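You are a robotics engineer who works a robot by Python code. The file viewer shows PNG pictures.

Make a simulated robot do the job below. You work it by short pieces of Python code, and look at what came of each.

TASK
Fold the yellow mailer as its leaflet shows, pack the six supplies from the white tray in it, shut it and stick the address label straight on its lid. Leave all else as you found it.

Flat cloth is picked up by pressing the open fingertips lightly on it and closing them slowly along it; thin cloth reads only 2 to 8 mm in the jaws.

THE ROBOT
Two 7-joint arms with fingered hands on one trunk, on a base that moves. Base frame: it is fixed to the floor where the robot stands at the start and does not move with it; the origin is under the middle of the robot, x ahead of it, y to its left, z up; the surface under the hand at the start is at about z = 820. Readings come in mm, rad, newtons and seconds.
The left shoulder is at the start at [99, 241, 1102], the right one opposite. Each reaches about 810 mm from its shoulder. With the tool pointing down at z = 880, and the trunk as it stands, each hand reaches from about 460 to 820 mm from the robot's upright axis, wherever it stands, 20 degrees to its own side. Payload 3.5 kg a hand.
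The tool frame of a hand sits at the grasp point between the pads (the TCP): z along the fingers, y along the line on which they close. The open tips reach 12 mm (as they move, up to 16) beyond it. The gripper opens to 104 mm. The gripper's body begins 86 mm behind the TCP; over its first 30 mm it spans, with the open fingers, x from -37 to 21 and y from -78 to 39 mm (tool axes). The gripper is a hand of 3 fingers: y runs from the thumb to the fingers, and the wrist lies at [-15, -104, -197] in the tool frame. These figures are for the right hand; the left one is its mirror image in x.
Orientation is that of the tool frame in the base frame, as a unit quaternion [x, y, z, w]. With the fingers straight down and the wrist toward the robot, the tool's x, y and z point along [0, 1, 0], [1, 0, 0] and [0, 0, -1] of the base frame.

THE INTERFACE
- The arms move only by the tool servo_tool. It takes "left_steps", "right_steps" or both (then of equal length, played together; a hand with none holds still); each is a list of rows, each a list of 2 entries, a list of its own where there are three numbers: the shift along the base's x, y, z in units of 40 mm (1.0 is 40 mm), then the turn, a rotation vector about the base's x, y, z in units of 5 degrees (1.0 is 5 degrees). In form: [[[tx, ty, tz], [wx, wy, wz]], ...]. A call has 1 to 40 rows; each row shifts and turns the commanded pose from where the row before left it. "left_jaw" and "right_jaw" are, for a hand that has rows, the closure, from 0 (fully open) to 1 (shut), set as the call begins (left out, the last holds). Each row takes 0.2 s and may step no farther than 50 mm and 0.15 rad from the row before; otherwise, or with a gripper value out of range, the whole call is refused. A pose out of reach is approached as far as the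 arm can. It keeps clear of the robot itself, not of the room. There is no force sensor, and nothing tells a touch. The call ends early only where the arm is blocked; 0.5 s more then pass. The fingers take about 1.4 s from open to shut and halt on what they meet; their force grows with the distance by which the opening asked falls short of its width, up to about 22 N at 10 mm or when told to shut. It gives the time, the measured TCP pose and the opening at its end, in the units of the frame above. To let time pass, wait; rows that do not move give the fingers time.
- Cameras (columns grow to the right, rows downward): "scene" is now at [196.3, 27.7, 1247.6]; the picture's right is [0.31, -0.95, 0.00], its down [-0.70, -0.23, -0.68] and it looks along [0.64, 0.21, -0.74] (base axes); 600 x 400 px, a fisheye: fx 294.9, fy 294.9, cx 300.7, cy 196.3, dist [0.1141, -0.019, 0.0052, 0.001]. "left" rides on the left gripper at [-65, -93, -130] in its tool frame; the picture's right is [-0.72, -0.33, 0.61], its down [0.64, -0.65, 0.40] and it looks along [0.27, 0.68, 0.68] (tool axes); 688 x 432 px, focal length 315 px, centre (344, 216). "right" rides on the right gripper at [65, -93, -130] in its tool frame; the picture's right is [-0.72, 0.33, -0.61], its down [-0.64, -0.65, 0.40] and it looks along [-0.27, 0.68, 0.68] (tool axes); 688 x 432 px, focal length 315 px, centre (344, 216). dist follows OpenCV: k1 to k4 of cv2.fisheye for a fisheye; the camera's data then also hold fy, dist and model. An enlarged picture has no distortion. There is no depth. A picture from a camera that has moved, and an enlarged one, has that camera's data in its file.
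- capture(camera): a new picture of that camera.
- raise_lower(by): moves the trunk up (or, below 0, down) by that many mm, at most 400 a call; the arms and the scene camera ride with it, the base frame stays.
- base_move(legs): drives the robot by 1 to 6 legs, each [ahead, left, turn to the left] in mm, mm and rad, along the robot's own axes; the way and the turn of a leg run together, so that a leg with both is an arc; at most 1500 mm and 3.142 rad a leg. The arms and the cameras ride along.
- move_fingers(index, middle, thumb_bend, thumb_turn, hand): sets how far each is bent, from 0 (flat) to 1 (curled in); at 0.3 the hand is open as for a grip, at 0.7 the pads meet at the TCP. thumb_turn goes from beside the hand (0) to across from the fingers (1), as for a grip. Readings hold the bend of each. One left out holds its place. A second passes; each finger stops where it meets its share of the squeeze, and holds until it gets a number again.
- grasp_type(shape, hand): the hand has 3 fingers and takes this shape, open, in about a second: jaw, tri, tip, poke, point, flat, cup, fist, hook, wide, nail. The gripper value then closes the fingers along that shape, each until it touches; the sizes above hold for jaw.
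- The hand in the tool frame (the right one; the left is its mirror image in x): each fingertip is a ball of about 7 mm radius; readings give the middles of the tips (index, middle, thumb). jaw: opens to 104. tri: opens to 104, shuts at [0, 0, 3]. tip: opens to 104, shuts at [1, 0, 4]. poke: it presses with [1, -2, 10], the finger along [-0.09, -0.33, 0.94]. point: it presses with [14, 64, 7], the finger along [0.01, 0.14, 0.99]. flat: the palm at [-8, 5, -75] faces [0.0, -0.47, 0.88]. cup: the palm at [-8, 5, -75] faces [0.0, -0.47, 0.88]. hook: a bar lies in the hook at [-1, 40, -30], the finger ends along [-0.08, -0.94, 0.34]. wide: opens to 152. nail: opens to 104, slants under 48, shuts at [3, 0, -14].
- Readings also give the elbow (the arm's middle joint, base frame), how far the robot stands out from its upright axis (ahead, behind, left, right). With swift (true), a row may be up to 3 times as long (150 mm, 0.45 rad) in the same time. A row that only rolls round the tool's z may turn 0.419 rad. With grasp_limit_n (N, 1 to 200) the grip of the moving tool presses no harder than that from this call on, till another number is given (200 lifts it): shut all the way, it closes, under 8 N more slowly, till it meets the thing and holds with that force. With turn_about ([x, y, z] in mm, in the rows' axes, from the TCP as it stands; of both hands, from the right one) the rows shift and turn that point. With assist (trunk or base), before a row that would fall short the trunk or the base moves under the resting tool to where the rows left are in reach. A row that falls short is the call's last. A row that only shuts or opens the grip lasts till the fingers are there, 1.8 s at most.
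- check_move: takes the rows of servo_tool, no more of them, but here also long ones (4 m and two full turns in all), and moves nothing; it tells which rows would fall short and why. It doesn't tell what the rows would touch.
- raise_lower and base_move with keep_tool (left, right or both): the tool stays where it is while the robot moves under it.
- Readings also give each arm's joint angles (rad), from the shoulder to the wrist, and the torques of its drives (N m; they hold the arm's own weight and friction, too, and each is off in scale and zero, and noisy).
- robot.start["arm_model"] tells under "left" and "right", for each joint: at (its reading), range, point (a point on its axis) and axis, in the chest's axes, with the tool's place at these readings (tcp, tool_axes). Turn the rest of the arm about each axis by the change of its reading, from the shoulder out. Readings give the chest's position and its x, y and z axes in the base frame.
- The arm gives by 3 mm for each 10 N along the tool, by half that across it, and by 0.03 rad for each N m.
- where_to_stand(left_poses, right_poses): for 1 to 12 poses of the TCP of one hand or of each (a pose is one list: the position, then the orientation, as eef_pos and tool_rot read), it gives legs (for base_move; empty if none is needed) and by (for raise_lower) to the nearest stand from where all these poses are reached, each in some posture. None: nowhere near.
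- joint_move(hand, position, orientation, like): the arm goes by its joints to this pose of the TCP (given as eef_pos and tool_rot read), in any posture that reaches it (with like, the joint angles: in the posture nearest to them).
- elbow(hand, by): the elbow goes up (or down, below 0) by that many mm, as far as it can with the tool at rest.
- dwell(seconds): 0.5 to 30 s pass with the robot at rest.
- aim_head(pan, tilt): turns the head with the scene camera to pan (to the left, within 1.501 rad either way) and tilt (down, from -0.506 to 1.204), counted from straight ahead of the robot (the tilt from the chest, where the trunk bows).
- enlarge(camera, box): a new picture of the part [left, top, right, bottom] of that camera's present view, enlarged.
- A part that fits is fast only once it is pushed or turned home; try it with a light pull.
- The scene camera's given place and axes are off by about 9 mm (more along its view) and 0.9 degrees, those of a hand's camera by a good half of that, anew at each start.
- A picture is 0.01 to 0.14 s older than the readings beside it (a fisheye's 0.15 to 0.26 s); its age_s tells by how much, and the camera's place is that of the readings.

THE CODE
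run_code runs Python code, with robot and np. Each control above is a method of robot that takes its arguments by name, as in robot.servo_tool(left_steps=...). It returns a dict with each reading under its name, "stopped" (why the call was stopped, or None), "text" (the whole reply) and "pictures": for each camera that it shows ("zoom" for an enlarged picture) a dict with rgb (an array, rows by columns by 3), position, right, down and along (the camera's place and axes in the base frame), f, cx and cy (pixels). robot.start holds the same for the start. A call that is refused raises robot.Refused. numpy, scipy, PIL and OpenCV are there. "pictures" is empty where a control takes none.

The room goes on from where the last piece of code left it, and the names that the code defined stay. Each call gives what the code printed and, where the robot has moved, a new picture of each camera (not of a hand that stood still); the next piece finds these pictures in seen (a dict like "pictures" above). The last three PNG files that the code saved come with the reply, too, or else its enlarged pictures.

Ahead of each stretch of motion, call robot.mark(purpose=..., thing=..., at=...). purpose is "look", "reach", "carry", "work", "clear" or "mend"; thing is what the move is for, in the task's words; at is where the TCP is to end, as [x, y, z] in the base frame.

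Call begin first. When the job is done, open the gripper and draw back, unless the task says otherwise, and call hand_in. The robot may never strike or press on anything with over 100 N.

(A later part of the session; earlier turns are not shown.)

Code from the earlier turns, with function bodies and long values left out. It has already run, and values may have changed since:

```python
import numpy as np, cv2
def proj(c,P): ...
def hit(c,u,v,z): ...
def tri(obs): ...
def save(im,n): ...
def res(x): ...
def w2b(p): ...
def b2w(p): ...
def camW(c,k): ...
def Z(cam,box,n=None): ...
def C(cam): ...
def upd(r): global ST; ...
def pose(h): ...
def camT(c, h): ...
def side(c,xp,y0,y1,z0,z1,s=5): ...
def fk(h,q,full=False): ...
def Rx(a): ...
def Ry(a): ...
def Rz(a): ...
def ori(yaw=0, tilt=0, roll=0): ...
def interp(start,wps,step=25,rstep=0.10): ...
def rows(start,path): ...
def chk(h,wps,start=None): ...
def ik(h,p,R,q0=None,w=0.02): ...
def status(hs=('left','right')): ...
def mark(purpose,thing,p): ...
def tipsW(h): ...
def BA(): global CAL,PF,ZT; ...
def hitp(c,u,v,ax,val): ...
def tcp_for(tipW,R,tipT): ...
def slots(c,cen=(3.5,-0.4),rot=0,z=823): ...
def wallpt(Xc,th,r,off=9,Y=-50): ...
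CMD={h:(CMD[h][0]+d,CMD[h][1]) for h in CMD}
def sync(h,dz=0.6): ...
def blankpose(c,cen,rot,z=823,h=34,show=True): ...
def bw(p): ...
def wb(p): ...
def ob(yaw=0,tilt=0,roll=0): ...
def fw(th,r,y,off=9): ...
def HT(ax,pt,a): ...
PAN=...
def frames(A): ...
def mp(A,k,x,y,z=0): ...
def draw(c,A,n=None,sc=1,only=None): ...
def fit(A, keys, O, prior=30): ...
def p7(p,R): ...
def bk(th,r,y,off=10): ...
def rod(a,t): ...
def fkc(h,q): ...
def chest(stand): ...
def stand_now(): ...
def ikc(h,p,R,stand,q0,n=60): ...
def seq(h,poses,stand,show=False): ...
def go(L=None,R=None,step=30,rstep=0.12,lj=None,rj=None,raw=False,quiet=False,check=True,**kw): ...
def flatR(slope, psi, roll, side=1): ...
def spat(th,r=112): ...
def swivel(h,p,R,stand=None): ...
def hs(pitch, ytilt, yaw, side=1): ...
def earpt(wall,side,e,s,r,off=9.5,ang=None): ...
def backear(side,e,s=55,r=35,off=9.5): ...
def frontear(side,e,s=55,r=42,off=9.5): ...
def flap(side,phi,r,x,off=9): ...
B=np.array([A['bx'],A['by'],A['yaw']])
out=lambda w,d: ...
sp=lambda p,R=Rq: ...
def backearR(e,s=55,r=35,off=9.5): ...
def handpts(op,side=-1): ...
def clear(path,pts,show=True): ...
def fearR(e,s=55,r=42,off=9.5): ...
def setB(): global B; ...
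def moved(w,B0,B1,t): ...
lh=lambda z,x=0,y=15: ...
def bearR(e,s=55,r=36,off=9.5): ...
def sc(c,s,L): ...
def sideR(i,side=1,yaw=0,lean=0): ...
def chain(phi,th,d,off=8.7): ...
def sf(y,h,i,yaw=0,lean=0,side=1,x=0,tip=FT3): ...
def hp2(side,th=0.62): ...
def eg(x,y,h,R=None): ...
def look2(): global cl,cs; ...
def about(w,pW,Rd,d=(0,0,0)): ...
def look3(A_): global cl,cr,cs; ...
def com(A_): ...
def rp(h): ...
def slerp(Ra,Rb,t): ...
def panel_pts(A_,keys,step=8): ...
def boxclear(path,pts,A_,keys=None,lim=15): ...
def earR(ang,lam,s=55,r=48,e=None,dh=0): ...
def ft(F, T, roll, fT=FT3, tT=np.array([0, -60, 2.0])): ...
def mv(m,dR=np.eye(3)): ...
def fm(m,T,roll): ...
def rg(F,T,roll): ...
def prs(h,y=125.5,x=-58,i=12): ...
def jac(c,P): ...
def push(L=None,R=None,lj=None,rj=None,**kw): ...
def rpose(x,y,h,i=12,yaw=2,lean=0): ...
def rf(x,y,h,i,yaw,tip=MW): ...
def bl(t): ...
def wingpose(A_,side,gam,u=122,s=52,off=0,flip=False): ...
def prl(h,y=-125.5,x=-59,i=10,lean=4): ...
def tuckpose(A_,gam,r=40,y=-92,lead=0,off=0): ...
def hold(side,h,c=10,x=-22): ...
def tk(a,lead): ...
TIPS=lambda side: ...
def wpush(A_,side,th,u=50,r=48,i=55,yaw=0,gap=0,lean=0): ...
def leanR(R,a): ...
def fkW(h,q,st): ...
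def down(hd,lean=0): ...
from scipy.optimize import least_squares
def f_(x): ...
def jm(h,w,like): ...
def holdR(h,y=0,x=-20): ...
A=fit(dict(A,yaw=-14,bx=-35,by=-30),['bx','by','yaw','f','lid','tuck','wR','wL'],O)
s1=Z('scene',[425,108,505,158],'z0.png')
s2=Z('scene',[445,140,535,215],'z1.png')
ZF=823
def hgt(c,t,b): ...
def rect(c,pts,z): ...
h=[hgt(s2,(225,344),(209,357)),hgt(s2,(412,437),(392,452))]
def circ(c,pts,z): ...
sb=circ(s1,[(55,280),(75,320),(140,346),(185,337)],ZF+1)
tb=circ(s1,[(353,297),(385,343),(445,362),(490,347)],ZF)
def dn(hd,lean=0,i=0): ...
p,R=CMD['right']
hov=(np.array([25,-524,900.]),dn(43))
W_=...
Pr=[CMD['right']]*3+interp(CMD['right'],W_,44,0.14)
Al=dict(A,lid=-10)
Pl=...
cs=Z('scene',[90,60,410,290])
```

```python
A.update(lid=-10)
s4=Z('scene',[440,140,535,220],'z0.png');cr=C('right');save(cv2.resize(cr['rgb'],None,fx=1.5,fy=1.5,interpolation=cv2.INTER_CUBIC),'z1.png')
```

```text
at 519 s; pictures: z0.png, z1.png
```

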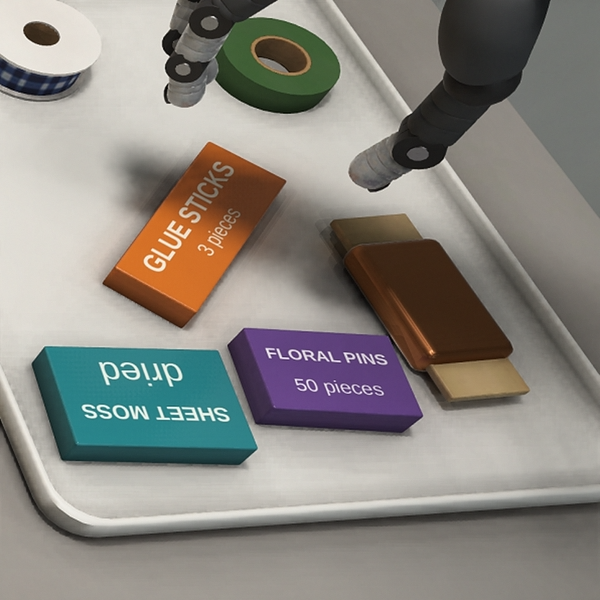

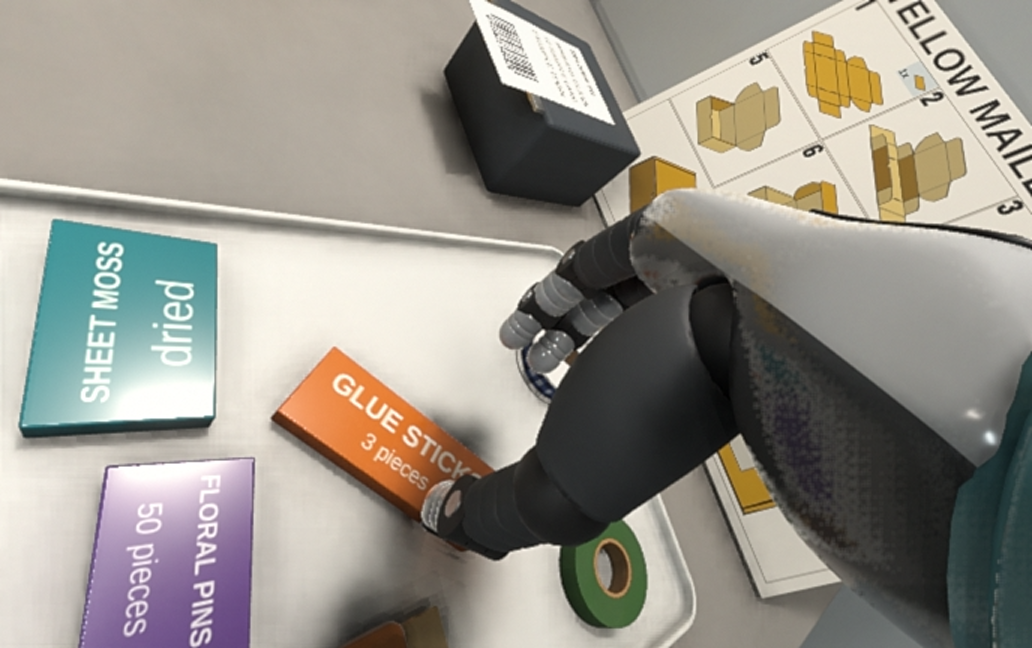

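```python
def T2_(a,b): p,e=tri([(s4,*a),(cr,b[0]/1.5,b[1]/1.5)]);return p.round(1),round(e[0],1)
for n,a,b in [('moss far-left',(47,347),(218,244)),('moss far-right',(218,348),(214,417)),('moss near-right',(257,449),(20,427)),('moss near-left',(77,446),(52,220)),('moss near-right bottom',(240,464),(23,436)),
 ('pins far-left',(244,329),(255,458)),('pins near-left',(270,411),(105,466)),('glue near-left',(116,267),(335,347)),('glue near-right',(194,312),(274,413)),('glue near-right bot',(182,328),(271,421)),('tape centre',(281,54),(612,566)),('card far-left',(330,220),(437,607))]:
    print(n,*T2_(a,b))
print('rim',hit(s4,300,510,838).round(),hit(s4,20,440,838).round(), hit(cr,100/1.5,188/1.5,838).round())
```

```text
moss far-left [ -40.4 -421.5  839.7] 0.5
moss far-right [ -48.5 -494.7  840.5] 0.4
moss near-right [ -97.5 -489.3  839. ] 0.1
moss near-left [ -89.7 -415.7  838.8] 0.2
moss near-right bottom [ -97.7 -489.   827.1] 0.1
pins far-left [ -37.7 -512.1  838.7] 0.3
pins near-left [ -79.  -504.9  837.2] 0.1
glue near-left [   0.3 -470.2  838.5] 0.1
glue near-right [ -27.4 -495.5  837.4] 0.9
glue near-right bot [ -26.8 -496.2  825.8] 0.1
tape centre [ 124.3 -607.4  840.4] 0.5
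card far-left [  23.5 -587.2  832.3] 0.2
rim [-126. -494.  838.] [ -85. -394.  838.] [ -76. -399.  838.]
at 519 s; pictures: none, as the robot has not moved
```

```python
IT={'glue':((22.4,-521.8),42.6,37.5),'spool':((144,-487.5),-10,60),'tape':((124.3,-607.4),-15,57),'moss':((-69,-455.3),-6.5,50),'pins':((-63.6,-539),-9.9,42),'wire':((-27.5,-604.5),92,38)}
def gp(k,z=838,**kw): return (np.array([*IT[k][0],z]),dn(IT[k][1],**kw))
go(R=[(*gp('glue',850),20),(*gp('glue',838),7)],rj=0.63,quiet=True)
go(R=[gp('glue')]*3,raw=True,rj=1.0,grasp_limit_n=14)
```

```text
right p [22.0, -521.3, 838.9] err [-0.4, 0.5, 0.9] [0.1, 0.3, 0.5] w 33.3 bend [0.58, 0.58, 0.56, 1.0]
   tipsW [[34.0, -503.0, 835.5], [45.8, -513.8, 835.2], [4.1, -537.9, 835.6]] tipsT [[5.2, 21.3, 3.4], [-10.8, 22.5, 3.6], [0.2, -24.4, 3.4]]
   q [0.89, 0.95, -0.64, 1.19, 1.59, -1.16, -0.92] tq [10.97, 7.34, 5.51, 2.49, 0.47, 0.35, 0.05] elb [-320.0, -560.0, 1046.0]
at 522 s; pictures: scene, right
```

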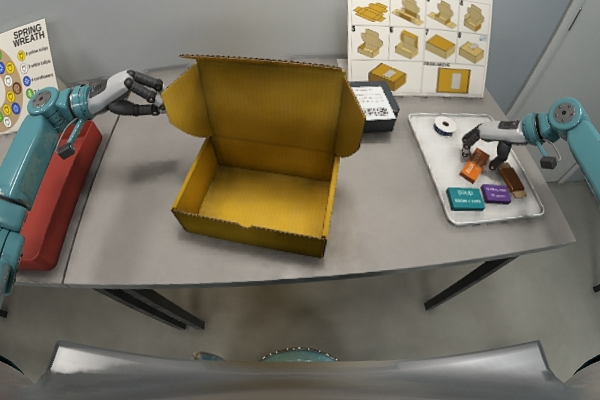

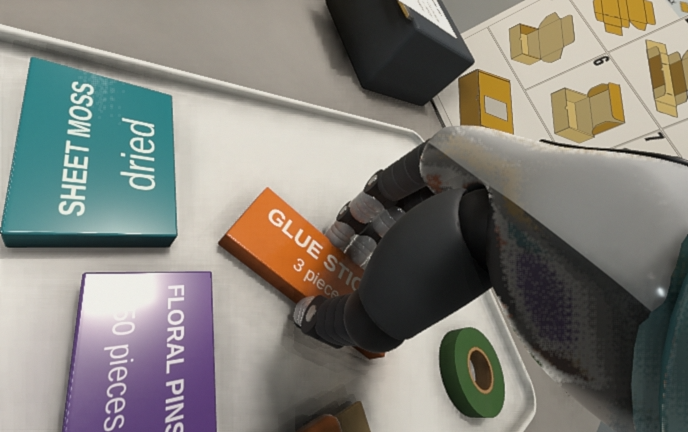

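```python
def inbox(x,y,z,hd,lean=0): return (bw([x,y,z]),dn(hd+B[2],lean))
PASS=[(np.array([-100,-295,940.]),dn(70,3)),(np.array([-118,-185,942.]),dn(72,0))]
p,R=CMD['right']
W_=[(p+[0,0,10],R,5),(p+[-3,3,45],R,18),(np.array([-35,-420,925.]),dn(56))]+PASS+[(np.array([-78,-108,938.]),dn(48)),(np.array([-38,-95,934.]),dn(8)),inbox(34,-54,915,0),(*inbox(34,-54,850,0),20),(*inbox(34,-54,837,0),5)]
Pr=interp(CMD['right'],W_,40,0.14)
print(len(Pr),np.round(seq('right',Pr,stand_now()),2));print(chk('right',Pr)['text'][:100])
HP=dict(handpts(40,-1));HP['e1']=(np.array([48,0,7.]),12);HP['e2']=(np.array([-48,0,7.]),12)
boxclear(Pr[2:],HP,A,['wR','lid','tuck','oR','iR','f','b'],lim=30)
mark('carry','glue sticks',W_[-1][0])
go(R=Pr[:4],raw=True)
```

```text
33 [0.86 0.85 0.83 0.81 0.82 0.82 0.82 0.76 0.66 0.57 0.5  0.43 0.36 0.32 0.29 0.3  0.33 0.38 0.38 0.4  0.42 0.46 0.51 0.55 0.52 0.49 0.48 0.48 0.47
 0.46 0.46 0.46 0.46]
every row is in reach
right fingertips at the last pose, as now bent (base frame): [[537.0, 239.0, 8
31 {'wR': (15, 'e2', 13), 'lid': (5, 'pipm', 25), 'oR': (15, 'e2', 14), 'iR': (9, 'e2', 23), 'f': (18, 'e1', 13), 'b': (4, 'pipm', 28)}
right p [18.9, -518.9, 884.2] err [-0.5, -0.1, 1.2] [-0.2, 0.3, 0.5] w 33.4 bend [0.59, 0.58, 0.56, 1.0]
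   tipsW [[30.9, -500.5, 880.7], [42.7, -511.4, 880.5], [0.9, -535.4, 880.9]] tipsT [[5.2, 21.3, 3.4], [-10.8, 22.5, 3.6], [0.2, -24.4, 3.4]]
   q [0.93, 1.0, -0.62, 1.29, 1.58, -1.23, -0.83] tq [11.52, 6.64, 5.7, 1.91, 0.54, 0.32, 0.0] elb [-325.0, -569.0, 1063.0]
at 523 s; pictures: scene, right
```

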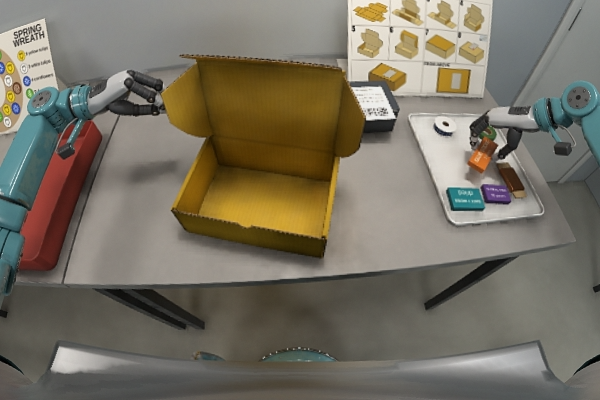

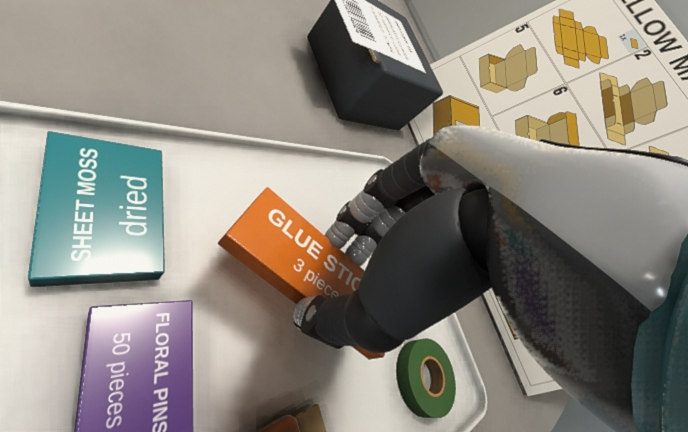

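```python
status(('left','right'))
print(A)
print(len(Pr))
for p in Pr[4:]:
    print(np.round(p[0],1))
```

```text
left p [76.2, 123.9, 984.5] err [-0.3, -1.9, 0.2] [0.1, -0.0, -0.1] w 0.0 bend [0.71, 0.72, 0.71, 1.0]
   tipsW [[71.0, 119.0, 983.5], [87.6, 122.5, 983.8], [76.8, 124.6, 980.9]] tipsT [[-5.8, 1.9, 3.8], [11.1, 1.4, 2.8], [0.7, -3.1, 1.9]]
   q [0.85, 0.76, -0.43, 1.18, 2.33, -1.33, -1.42] tq [7.78, 3.96, 5.89, 4.21, 0.68, 0.2, 0.12] elb [-220.0, 351.0, 1014.0]
right p [18.9, -518.9, 884.2] err [-0.5, -0.1, 1.2] [-0.2, 0.3, 0.5] w 33.4 bend [0.59, 0.58, 0.56, 1.0]
   tipsW [[30.9, -500.5, 880.7], [42.7, -511.4, 880.5], [0.9, -535.4, 880.9]] tipsT [[5.2, 21.3, 3.4], [-10.8, 22.5, 3.6], [0.2, -24.4, 3.4]]
   q [0.93, 1.0, -0.62, 1.29, 1.58, -1.23, -0.83] tq [11.52, 6.64, 5.7, 1.91, 0.54, 0.32, 0.0] elb [-325.0, -569.0, 1063.0]
{'f': np.float64(88.34800331289908), 'b': np.float64(90.46333021421222), 'lid': -10, 'tuck': 58, 'feL': np.float64(86.79980625153124), 'beL': np.float64(89.77686606534074), 'oL': 90, 'sL': 80, 'iL': 100, 'wL': 58, 'feR': 90, 'beR': 95, 'oR': 90, 'sR': 79, 'iR': 101, 'wR': 58, 'bx': np.float64(-43.97260215950052), 'by': np.float64(-35.459507531609916), 'bz': 821.5, 'yaw': np.float64(-15.49636113998067), 'pitch': 0, 'roll': 0}
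33
[   5.8 -494.1  893.5]
[  -7.8 -469.4  904. ]
[ -21.4 -444.7  914.5]
[ -35. -420.  925.]
[ -51.2 -388.8  928.8]
[ -67.5 -357.5  932.5]
[ -83.8 -326.2  936.2]
[-100. -295.  940.]
[-106.  -258.3  940.7]
[-112.  -221.7  941.3]
[-118. -185.  942.]
[-104.7 -159.3  940.7]
[ -91.3 -133.7  939.3]
[ -78. -108.  938.]
[ -70.  -105.4  937.2]
[ -62.  -102.8  936.4]
[ -54.  -100.2  935.6]
[-46.  -97.6 934.8]
[-38. -95. 934.]
[-33.9 -95.5 927.7]
[-29.8 -96.1 921.3]
[-25.6 -96.6 915. ]
[-25.6 -96.6 898.8]
[-25.6 -96.6 882.5]
[-25.6 -96.6 866.2]
[-25.6 -96.6 850. ]
[-25.6 -96.6 845.7]
[-25.6 -96.6 841.3]
[-25.6 -96.6 837. ]
at 523 s; pictures: none, as the robot has not moved
```

```python
c=Z('scene',[90,60,410,290]);draw(c,A,'a.png',1)
c2=C('right');save(c2['rgb'],'b.png')
c3=C('scene');save(c3['rgb'],'c.png')
print(IT)
print(wb([-25.6,-96.6,837]))
```

```text
{'glue': ((22.4, -521.8), 42.6, 37.5), 'spool': ((144, -487.5), -10, 60), 'tape': ((124.3, -607.4), -15, 57), 'moss': ((-69, -455.3), -6.5, 50), 'pins': ((-63.6, -539), -9.9, 42), 'wire': ((-27.5, -604.5), 92, 38)}
[ 34.04 -54.01 837.  ]
at 523 s; pictures: a.png, b.png, c.png
```

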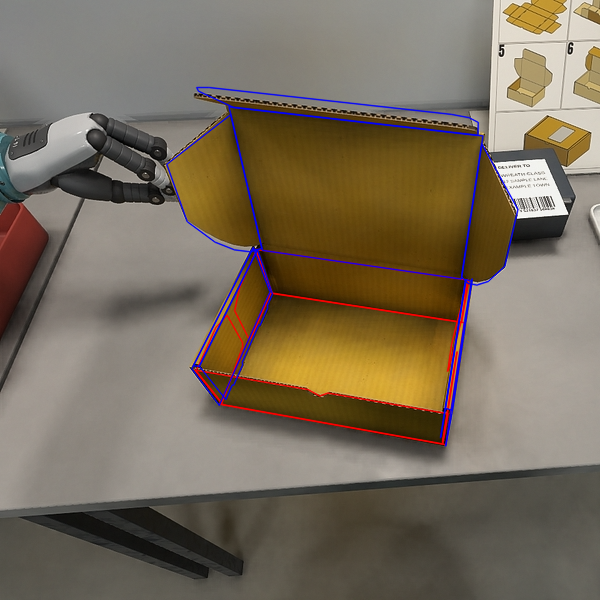

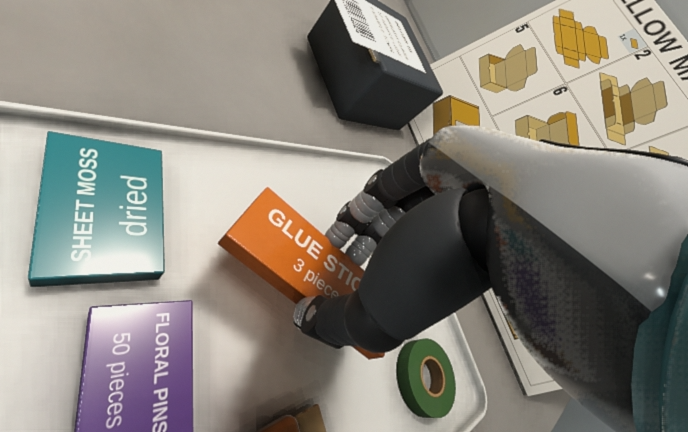

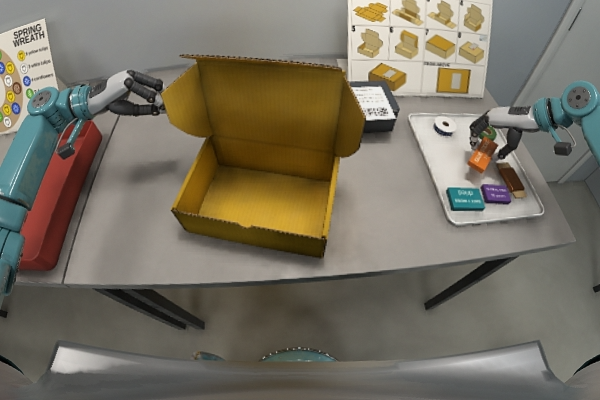

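```python
end=inbox(30,-54,837,0)
d=end[0]-Pr[-1][0]
P=list(Pr[4:])
n=len(P)
P2=[]
for i,(p,R) in enumerate(P):
    w=np.clip((i-13)/8,0,1)
    P2.append((p+d*w,R))
pts=handpts(34)
for s in (-1,1):
    for t in (-1,1): pts['g%d%d'%(s,t)]=(np.array([s*52,t*19,13.]),1)
boxclear(P2,pts,A)
boxclear(P2[-1:],handpts(48),A)
go(R=P2[:-3],raw=True)
c2=C('right');draw(c2,A,'b.png')
c=Z('scene',[90,60,410,290]);draw(c,A,'a.png',1)
```

```text
29 {'b': (10, 'pipm', 28), 'lid': (10, 'mcp', 28), 'beR': (13, 'g-1-1', 28), 'sR': (14, 'g-1-1', 20), 'iR': (14, 'g-1-1', 20)}
1 {'b': (5, 'pip', 0), 'lid': (10, 'mcp', 0)}
right p [-28.6, -95.8, 849.7] err [0.9, -0.3, -0.3] [0.0, 0.0, 0.2] w 33.3 bend [0.59, 0.58, 0.56, 1.0]
   tipsW [[-6.7, -96.3, 846.3], [-9.5, -112.3, 845.7], [-52.1, -89.2, 846.3]] tipsT [[5.2, 21.3, 3.4], [-10.9, 22.8, 4.0], [0.2, -24.4, 3.4]]
   q [1.19, 0.16, -1.44, 1.8, 0.41, -1.79, 1.62] tq [11.62, -1.19, 5.58, 2.63, -0.61, 0.13, 0.07] elb [-180.0, -359.0, 1022.0]
at 529 s; pictures: scene, right, b.png, a.png
```

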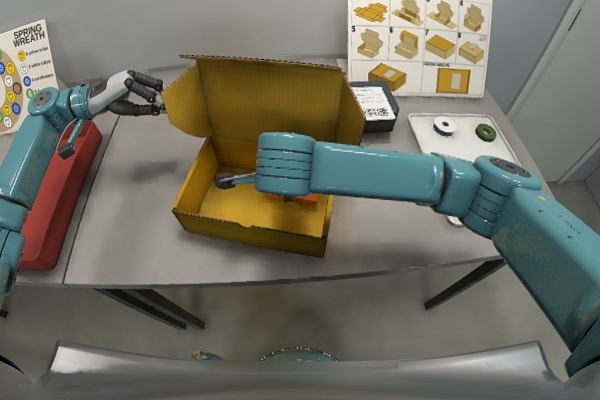

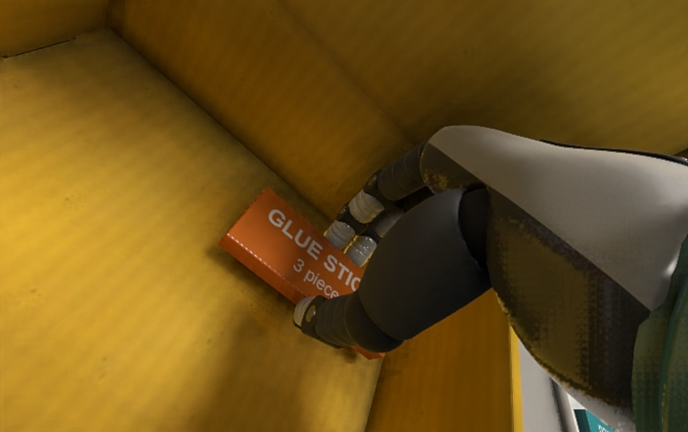

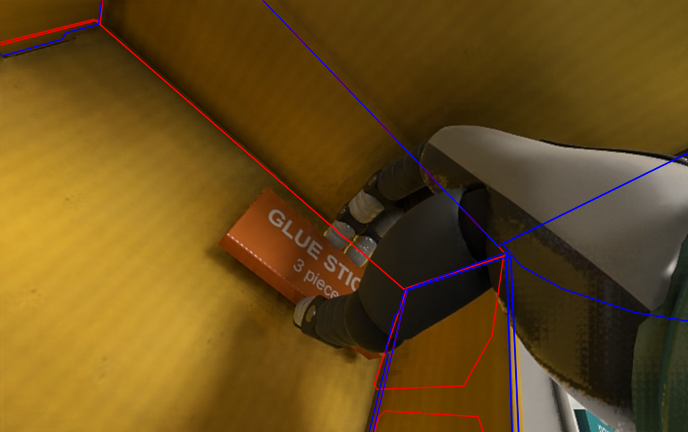

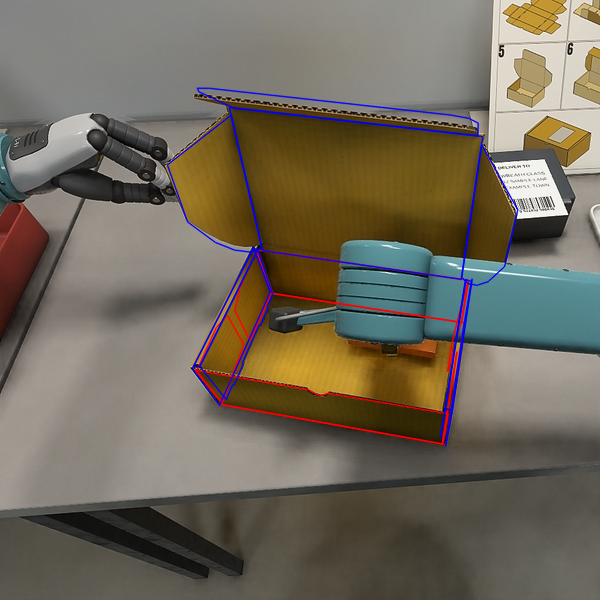

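```python
go(R=P2[-3:],raw=True)
mark('clear','glue sticks',P2[-1][0]+[0,0,80])
go(R=[CMD['right']]*3,raw=True,rj=1-48/152)
c2=C('right');draw(c2,A,'b.png')
st=stand_now()
up=[inbox(30,-54,870,0),inbox(24,-54,915,0),(np.array([-78,-108,938.]),dn(25))]
back=[PASS[1],PASS[0],(np.array([-10,-400,930.]),dn(35)),(np.array([120,-480,895.]),dn(-5)),gp('spool',870),gp('spool',838)]
path=interp(CMD['right'],up+back,40,0.14)
boxclear(path,handpts(48),A);clear(path,handpts(80));print(np.round(seq('right',path,st),2))
```

```text
right p [-29.7, -93.5, 838.7] err [-0.2, 2.0, 1.7] [0.0, 0.0, 0.2] w 33.4 bend [0.59, 0.58, 0.56, 1.0]
   tipsW [[-7.8, -94.1, 835.3], [-10.5, -110.0, 834.7], [-53.2, -86.9, 835.3]] tipsT [[5.2, 21.3, 3.4], [-10.9, 22.8, 4.0], [0.2, -24.4, 3.4]]
   q [1.19, 0.16, -1.47, 1.78, 0.4, -1.76, 1.65] tq [10.85, -2.57, 4.98, 2.45, -0.24, 0.09, 0.04] elb [-182.0, -357.0, 1020.0]
right p [-29.8, -93.1, 838.3] err [-0.3, 2.4, 1.3] [0.0, 0.0, 0.2] w 49.3 bend [0.52, 0.51, 0.5, 1.0]
   tipsW [[1.4, -95.6, 834.9], [-2.3, -111.8, 834.8], [-60.6, -85.0, 835.1]] tipsT [[5.8, 30.8, 3.4], [-10.8, 31.5, 3.5], [-0.3, -31.8, 3.2]]
   q [1.19, 0.16, -1.47, 1.78, 0.4, -1.76, 1.65] tq [11.96, -1.44, 5.36, 2.61, -0.52, 0.05, 0.05] elb [-182.0, -357.0, 1020.0]
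30 {'b': (5, 'pip', 0), 'lid': (5, 'pip', 0)}
{'table': (6, 'idx', 29), 'tray': (-8, 'th', 29), 'items': (-9, 'ip', 29)}
[0.46 0.47 0.48 0.51 0.49 0.44 0.39 0.35 0.32 0.28 0.26 0.25 0.25 0.27 0.29 0.32 0.37 0.43 0.46 0.5  0.54 0.59 0.64 0.72 0.82 0.92 0.98 0.97 1.02
 1.05]
at 532 s; pictures: scene, right, b.png
```

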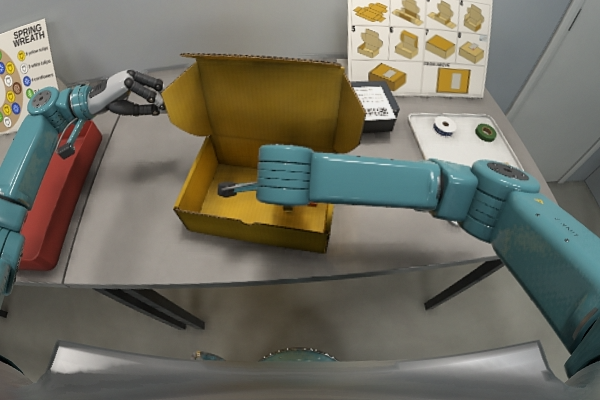

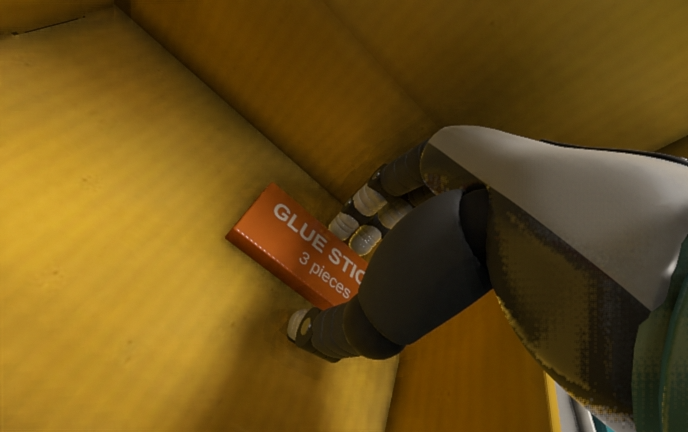

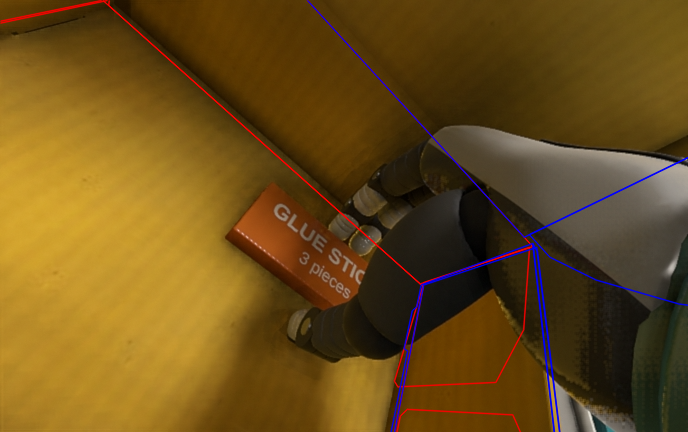

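```python
c=Z('scene',[130,30,410,290]);draw(c,A,'a.png',2)
print(PAN)
```

```text
{'base': (None, None, None, [(-84, -131.5), (84, -131.5), (84, 131.5), (-84, 131.5)]), 'f': ('base', (0, 1, 0), (-84, 0, 0), [(-84, -128), (-167.5, -128), (-167.5, -10), (-157, 0), (-167.5, 10), (-167.5, 128), (-84, 128)]), 'b': ('base', (0, -1, 0), (84, 0, 0), [(84, -128), (167, -128), (167, 128), (84, 128)]), 'lid': ('b', (0, -1, 0), (167, 0, 0), [(167, -119.5), (331, -119.5), (331, 119.5), (167, 119.5)]), 'tuck': ('lid', (0, -1, 0), (331, 0, 0), [(331, -115), (390, -115), (404, -108), (409, -95), (409, 95), (404, 108), (390, 115), (331, 115)]), 'feL': ('f', (1, 0, 0), (0, 127.5, 0), [(-88, 128), (-88, 204), (-92, 207.5), (-150, 207.5), (-162, 183), (-165.5, 128)]), 'beL': ('b', (1, 0, 0), (0, 127.5, 0), [(88, 128), (88, 204), (92, 207.5), (150, 207.5), (162, 183), (165.5, 128)]), 'oL': ('base', (1, 0, 0), (0, 131.5, 0), [(-85.5, 131.5), (-85.5, 215), (85.5, 215), (85.5, 131.5)]), 'sL': ('oL', (1, 0, 0), (0, 215, 0), [(-82, 215), (-82, 222), (82, 222), (82, 215)]), 'iL': ('sL', (1, 0, 0), (0, 222, 0), [(-82, 222), (-79, 302), (-60, 302), (-58, 305.5), (-30, 305.5), (-28, 302), (28, 302), (30, 305.5), (58, 305.5), (60, 302), (79, 302), (82, 222)]), 'wL': ('lid', (1, 0, 0), (0, 119.5, 0), [(170, 119.5), (173, 135), (185, 153), (205, 172), (240, 193), (300, 193), (324, 119.5)]), 'feR': ('f', (-1, 0, 0), (0, -127.5, 0), [(-88, -128), (-88, -204), (-92, -207.5), (-150, -207.5), (-162, -183), (-165.5, -128)]), 'beR': ('b', (-1, 0, 0), (0, -127.5, 0), [(88, -128), (88, -204), (92, -207.5), (150, -207.5), (162, -183), (165.5, -128)]), 'oR': ('base', (-1, 0, 0), (0, -131.5, 0), [(-85.5, -131.5), (-85.5, -215), (85.5, -215), (85.5, -131.5)]), 'sR': ('oR', (-1, 0, 0), (0, -215, 0), [(-82, -215), (-82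, -222), (82, -222), (82, -215)]), 'iR': ('sR', (-1, 0, 0), (0, -222, 0), [(-82, -222), (-79, -302), (-60, -302), (-58, -305.5), (-30, -305.5), (-28, -302), (28, -302), (30, -305.5), (58, -305.5), (60, -302), (79, -302), (82, -222)]), 'wR': ('lid', (-1, 0, 0), (0, -119.5, 0), [(170, -119.5), (173, -135), (185, -153), (205, -172), (240, -193), (300, -193), (324, -119.5)])}
at 532 s; pictures: a.png
```

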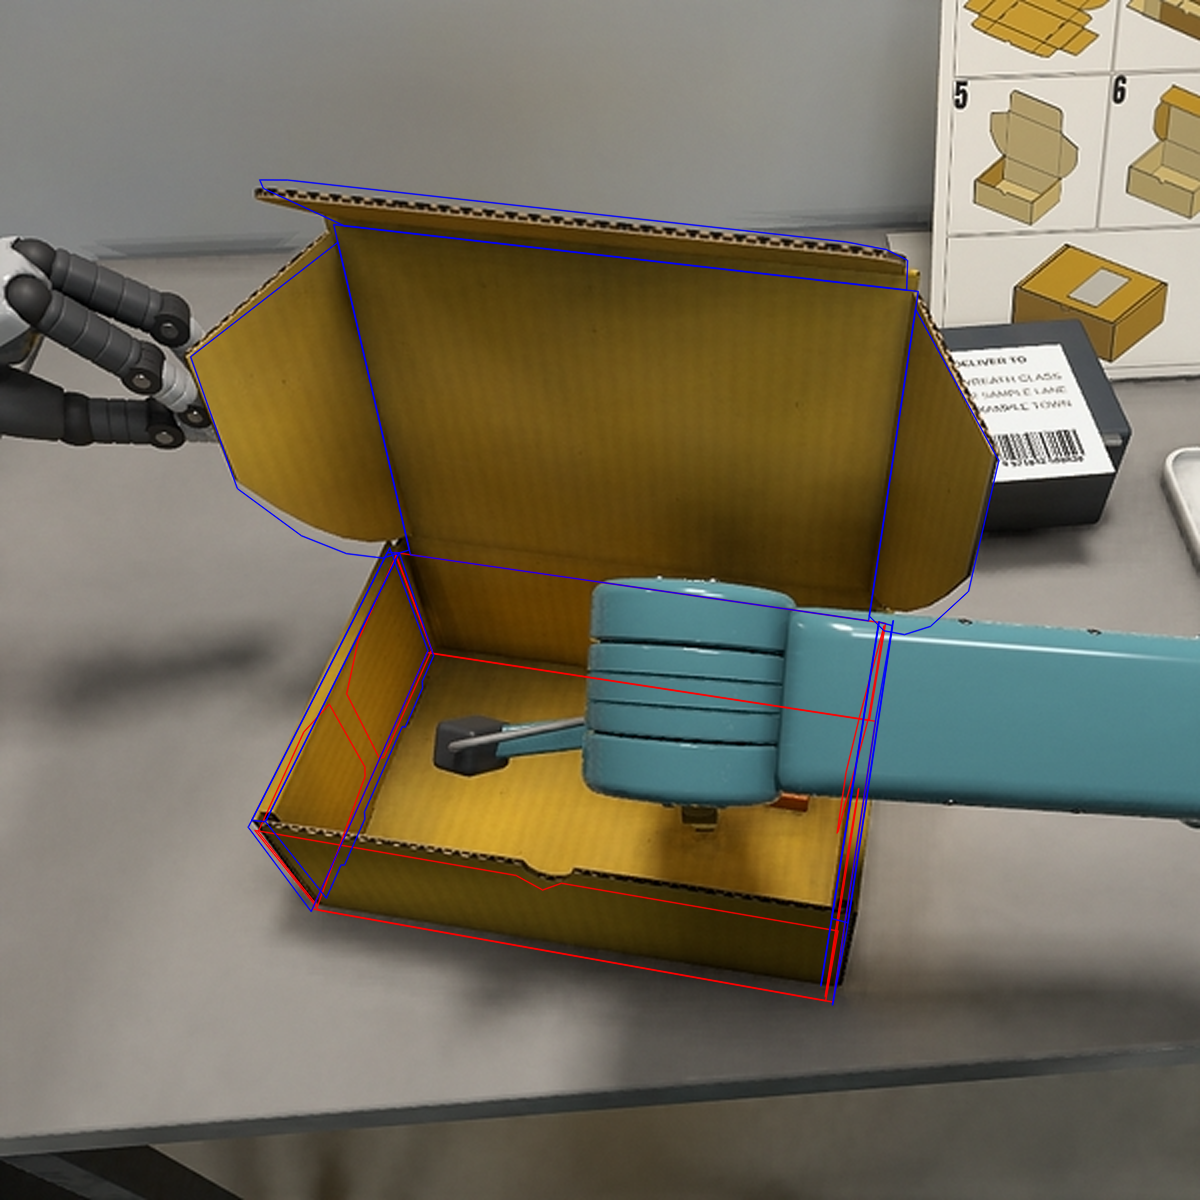

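```python
O=[(c,842/2,985/2,'oR',-85.5,-131.5),(c,856/2,913/2,'oR',-85.5,-215),(c,315/2,905/2,'oL',-85.5,131.5),(c,254/2,819/2,'oL',-85.5,215),(c,548/2,877/2,'f',-157,0),(c,187/2,353/2,'wL',300,193),(c,998/2,458/2,'wR',300,-193),(c,388/2,541/2,'oL',85.5,215)]
A=fit(A,['bx','by','yaw','lid'],O);setB()
draw(c,A,'a.png',2)
c2=C('right');draw(c2,A,'b.png')
print(wb(pose('right')[0]))
```

```text
{'bx': np.float64(-37.6), 'by': np.float64(-36.8), 'yaw': np.float64(-14.5), 'lid': np.float64(-8.0)} res [-2.3, 1.7, -1.9, -0.5, 0.8, -0.3, 0.4, 0.3, 0.7, 0.2, 0.7, 4.2, -1.1, -1.3, 0.6, 0.4]
[ 21.66 -52.53 838.3 ]
at 532 s; pictures: a.png, b.png
```

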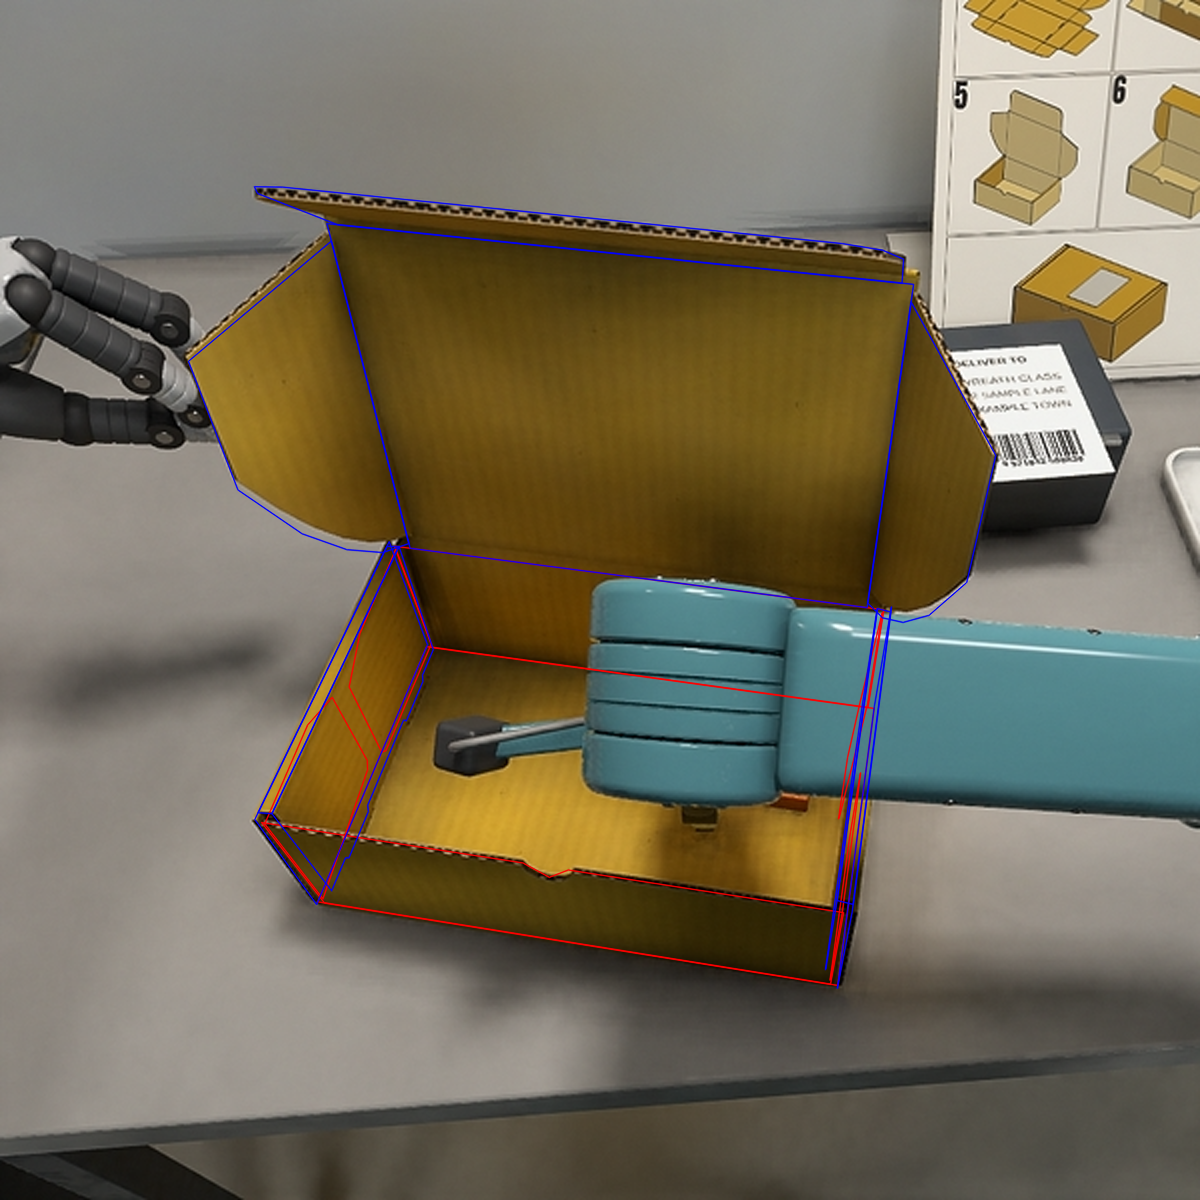

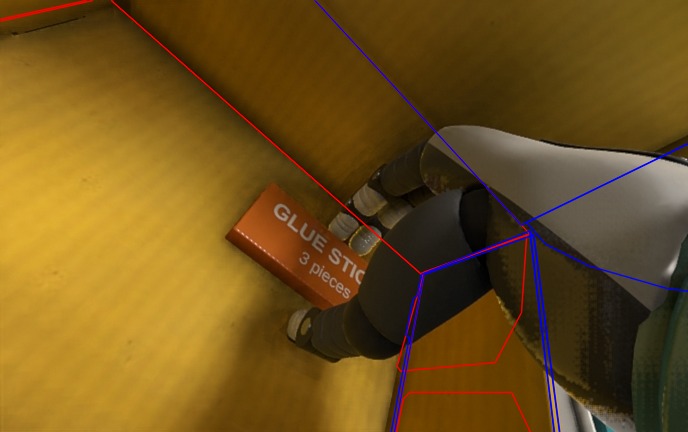

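```python
p,R=pose('right')
mark('reach','spool',gp('spool')[0])
up=[(p+[-1,0,32],R),(p+[-10,2,78],R),(np.array([-78,-108,938.]),dn(25))]
P1=interp(CMD['right'],up+[PASS[1],PASS[0]],40,0.14)
boxclear(P1,handpts(48),A)
go(R=P1,raw=True,quiet=True)
P2=interp(CMD['right'],[(np.array([-10,-400,930.]),dn(35)),(np.array([120,-480,900.]),dn(-5)),gp('spool',880)],45,0.14)
clear(P2,handpts(82))
go(R=P2,raw=True,rj=1-82/152)
c2=C('right')
def ring(c,ctr,r,z,im=None,col=(255,0,0)):
    im=c['rgb'].copy() if im is None else im
    t=np.linspace(0,2*np.pi,40);P=np.c_[ctr[0]+r*np.cos(t),ctr[1]+r*np.sin(t),z+0*t]
    cv2.polylines(im,[(proj(c,P)*16).astype(np.int32)],True,col,1,cv2.LINE_AA,4);return im
save(ring(c2,IT['spool'][0],30,845),'b.png')
```

```text
18 {'b': (14, 'pip', 0), 'lid': (14, 'pip', 0)}
{'tray': (23, 'idx', 10), 'items': (3, 'th', 10)}
right p [144.7, -488.7, 881.1] err [0.7, -1.2, 1.1] [-0.0, 0.3, 0.3] w 80.0 bend [0.39, 0.39, 0.4, 0.99]
   tipsW [[193.0, -491.0, 877.1], [190.4, -507.6, 877.6], [96.7, -480.6, 878.1]] tipsT [[5.9, 48.0, 3.7], [-10.9, 48.2, 3.3], [-0.1, -48.7, 3.3]]
   q [1.42, 0.78, -1.34, 1.12, 1.06, -0.91, 0.52] tq [14.11, 2.43, 5.73, 1.36, -0.24, 0.56, 0.12] elb [-233.0, -524.0, 1110.0]
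at 539 s; pictures: scene, right, b.png
```

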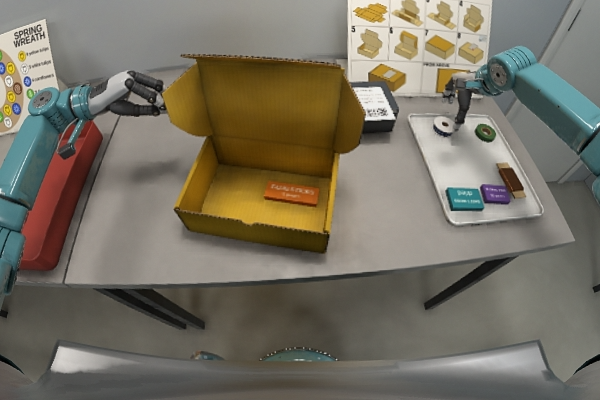

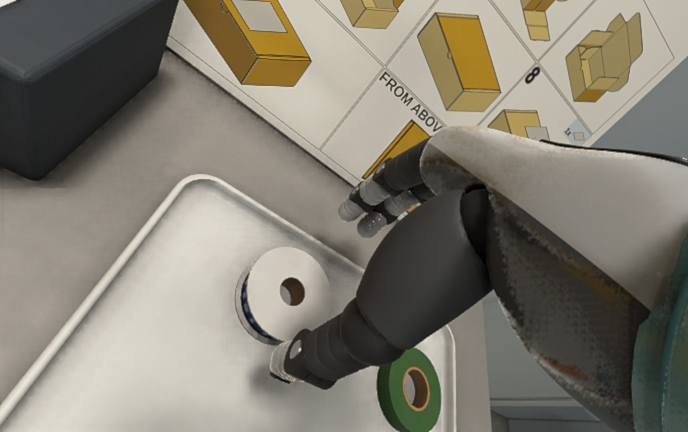

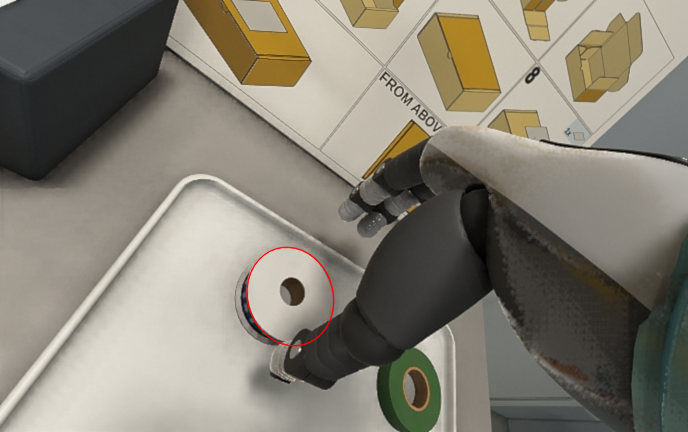

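```python
print([hit(c2,u,v,838).round() for u,v in [(240,195),(300,230),(350,260),(440,320)]])
print(hit(c2,292,292,845))
st=stand_now()
def carry_path(start,via,tgt,z=837,hd=90,lean=0,zc=935):
    x,y=tgt
    w=via+[PASS[0],PASS[1]]
    w+=[inbox(x+4,0.5*(y-100),zc+3,hd,lean),inbox(x,y*0.9,zc-15,hd,lean),inbox(x,y,z+45,hd,lean),inbox(x,y,z+12,hd,lean)]
    return interp(start,w,42,0.14)+interp(w[-1],[inbox(x,y,z,hd,lean)],4.5)
via=[gp('spool',862),(np.array([110,-475,895.]),dn(0)),(np.array([-10,-400,930.]),dn(35))]
Pc=carry_path(gp('spool'),via,(-40,64))
pts=handpts(60)
for a in range(0,360,45): pts['s%d'%a]=(np.array([30*np.cos(np.radians(a)),30*np.sin(np.radians(a)),13.]),1)
boxclear(Pc,pts,A,lim=30);clear(Pc[3:],pts);print(np.round(seq('right',Pc,st),2))
boxclear(Pc[-1:],handpts(74),A,lim=30)
seq('right',Pc[-1:],st,True)
```

```text
[array([ 191., -432.,  838.]), array([ 192., -480.,  838.]), array([ 193., -527.,  838.]), array([ 189., -634.,  838.])]
[ 144.03 -486.2   845.  ]
27 {'f': (12, 's0', 26), 'tuck': (15, 'wrist', 20), 'feL': (14, 'pip', 25), 'oL': (16, 'pip', 26), 'sL': (10, 'pip', 22), 'iL': (9, 'pip', 23), 'feR': (23, 's0', 16), 'oR': (21, 's180', 16), 'sR': (19, 's270', 17), 'iR': (19, 's270', 17), 'wR': (29, 'mcpm', 14)}
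{'table': (3, 's0', 23), 'items': (22, 's0', 0)}
[1.08 1.07 1.04 1.03 0.92 0.82 0.73 0.65 0.6  0.55 0.51 0.47 0.44 0.37 0.32 0.29 0.36 0.45 0.54 0.65 0.62 0.5  0.48 0.47 0.47 0.47 0.47]
1 {'f': (24, 'thenar', 0), 'feL': (11, 'pip', 0), 'beL': (28, 'pipm', 0), 'oL': (12, 'pip', 0), 'sL': (17, 'mcp', 0), 'iL': (5, 'pip', 0)}
right [1.27, 0.07, -1.48, 1.48, 1.13, -0.93, -0.01] 0.0 0.47 wrist [-72.0, -70.0, 1034.0] elb [-170.0, -332.0, 1044.0] 425
at 539 s; pictures: none, as the robot has not moved
```

```python
for hd in (-60,-50,45,55,65):
  for ln,i in ((0,0),):
    g=(np.array([144,-486.8,838.]),dn(hd,ln,i))
    P=interp(CMD['right'],[(g[0]+[0,0,28],g[1]),g],40,0.14)
    print(hd,np.round(seq('right',P,st),2)[-3:], [ (g[0]+g[1]@np.array(v)).round().tolist() for v in ([6,46,4],[-11,46,4],[0,-46,3])])
    seq('right',P[-1:],st,True)
print([hit(c2,u,v,838).round() for u,v in [(200,178),(160,210),(100,285),(20,395)]])
print([hit(c2,u,v,826).round() for u,v in [(240,210),(300,243)]])
```

```text
-60 [0.68 0.64 0.7 ] [[172.0, -524.0, 834.0], [157.0, -532.0, 834.0], [121.0, -447.0, 835.0]]
right [1.38, 0.5, -1.37, 0.9, 0.66, -1.31, 1.49] 0.0 0.69 wrist [79.0, -404.0, 1035.0] elb [-191.0, -459.0, 1086.0] 665
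-50 [0.77 0.71 0.76] [[178.0, -518.0, 834.0], [165.0, -529.0, 834.0], [114.0, -452.0, 835.0]]
right [1.36, 0.58, -1.34, 1.0, 0.66, -1.23, 1.36] 0.0 0.78 wrist [65.0, -416.0, 1035.0] elb [-203.0, -478.0, 1084.0] 660
45 [ 0.39 -0.1  -0.16] [[172.0, -450.0, 834.0], [184.0, -462.0, 834.0], [111.0, -519.0, 835.0]]
right [1.41, 0.43, -0.94, 0.2, 1.67, -1.13, -1.34] 15.6 0.16 wrist [67.0, -563.0, 1037.0] elb [-178.0, -445.0, 1103.0] 748
55 [-0.14 -0.27 -0.33] [[165.0, -446.0, 834.0], [179.0, -455.0, 834.0], [118.0, -524.0, 835.0]]
right [1.41, 0.45, -0.95, 0.23, 1.69, -1.19, -1.47] 32.6 0.2 wrist [67.0, -564.0, 1039.0] elb [-180.0, -449.0, 1102.0] 749
65 [-0.31 -0.44 -0.52] [[158.0, -443.0, 834.0], [173.0, -450.0, 834.0], [125.0, -528.0, 835.0]]
right [1.48, 0.36, -1.0, 0.03, 1.75, -1.27, -1.73] 51.7 0.0 wrist [68.0, -559.0, 1044.0] elb [-166.0, -425.0, 1117.0] 747
[array([ 186., -406.,  838.]), array([ 154., -400.,  838.]), array([ 108., -399.,  838.]), array([  63., -401.,  838.])]
[array([ 188., -438.,  826.]), array([ 191., -488.,  826.])]
at 539 s; pictures: none, as the robot has not moved
```

```python
IT['spool']=((144,-486.8),-55,60)
g=gp('spool')
P=interp(CMD['right'],[(g[0]+[0,0,24],g[1]),(g[0]+[0,0,8],g[1])],20,0.14)+[(g[0]+[0,0,3],g[1]),g]
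go(R=P,raw=True)
go(R=[g]*3,raw=True,rj=1.0,grasp_limit_n=14)
c2=C('right');save(c2['rgb'],'b.png')
```

```text
right p [144.8, -487.5, 840.3] err [0.8, -0.7, 2.3] [0.4, -0.2, 0.2] w 80.0 bend [0.39, 0.39, 0.4, 0.99]
   tipsW [[177.3, -523.3, 836.5], [163.7, -533.2, 836.8], [116.7, -447.7, 837.2]] tipsT [[5.9, 48.0, 3.7], [-10.9, 48.2, 3.3], [-0.1, -48.7, 3.3]]
   q [1.38, 0.56, -1.38, 0.96, 0.69, -1.26, 1.42] tq [15.43, 2.03, 4.57, 1.02, -0.49, 0.22, 0.07] elb [-196.0, -469.0, 1087.0]
right p [145.0, -487.3, 840.3] err [1.0, -0.5, 2.3] [0.4, -0.2, 0.2] w 50.0 bend [0.51, 0.51, 0.51, 1.0]
   tipsW [[168.6, -509.9, 836.5], [153.7, -520.0, 835.9], [125.9, -460.9, 837.3]] tipsT [[6.3, 32.1, 3.7], [-11.7, 31.7, 4.2], [-0.3, -32.6, 3.1]]
   q [1.38, 0.56, -1.38, 0.96, 0.69, -1.26, 1.42] tq [15.55, 1.84, 4.47, 1.04, -0.5, 0.17, 0.06] elb [-196.0, -469.0, 1087.0]
at 543 s; pictures: scene, right, b.png
```

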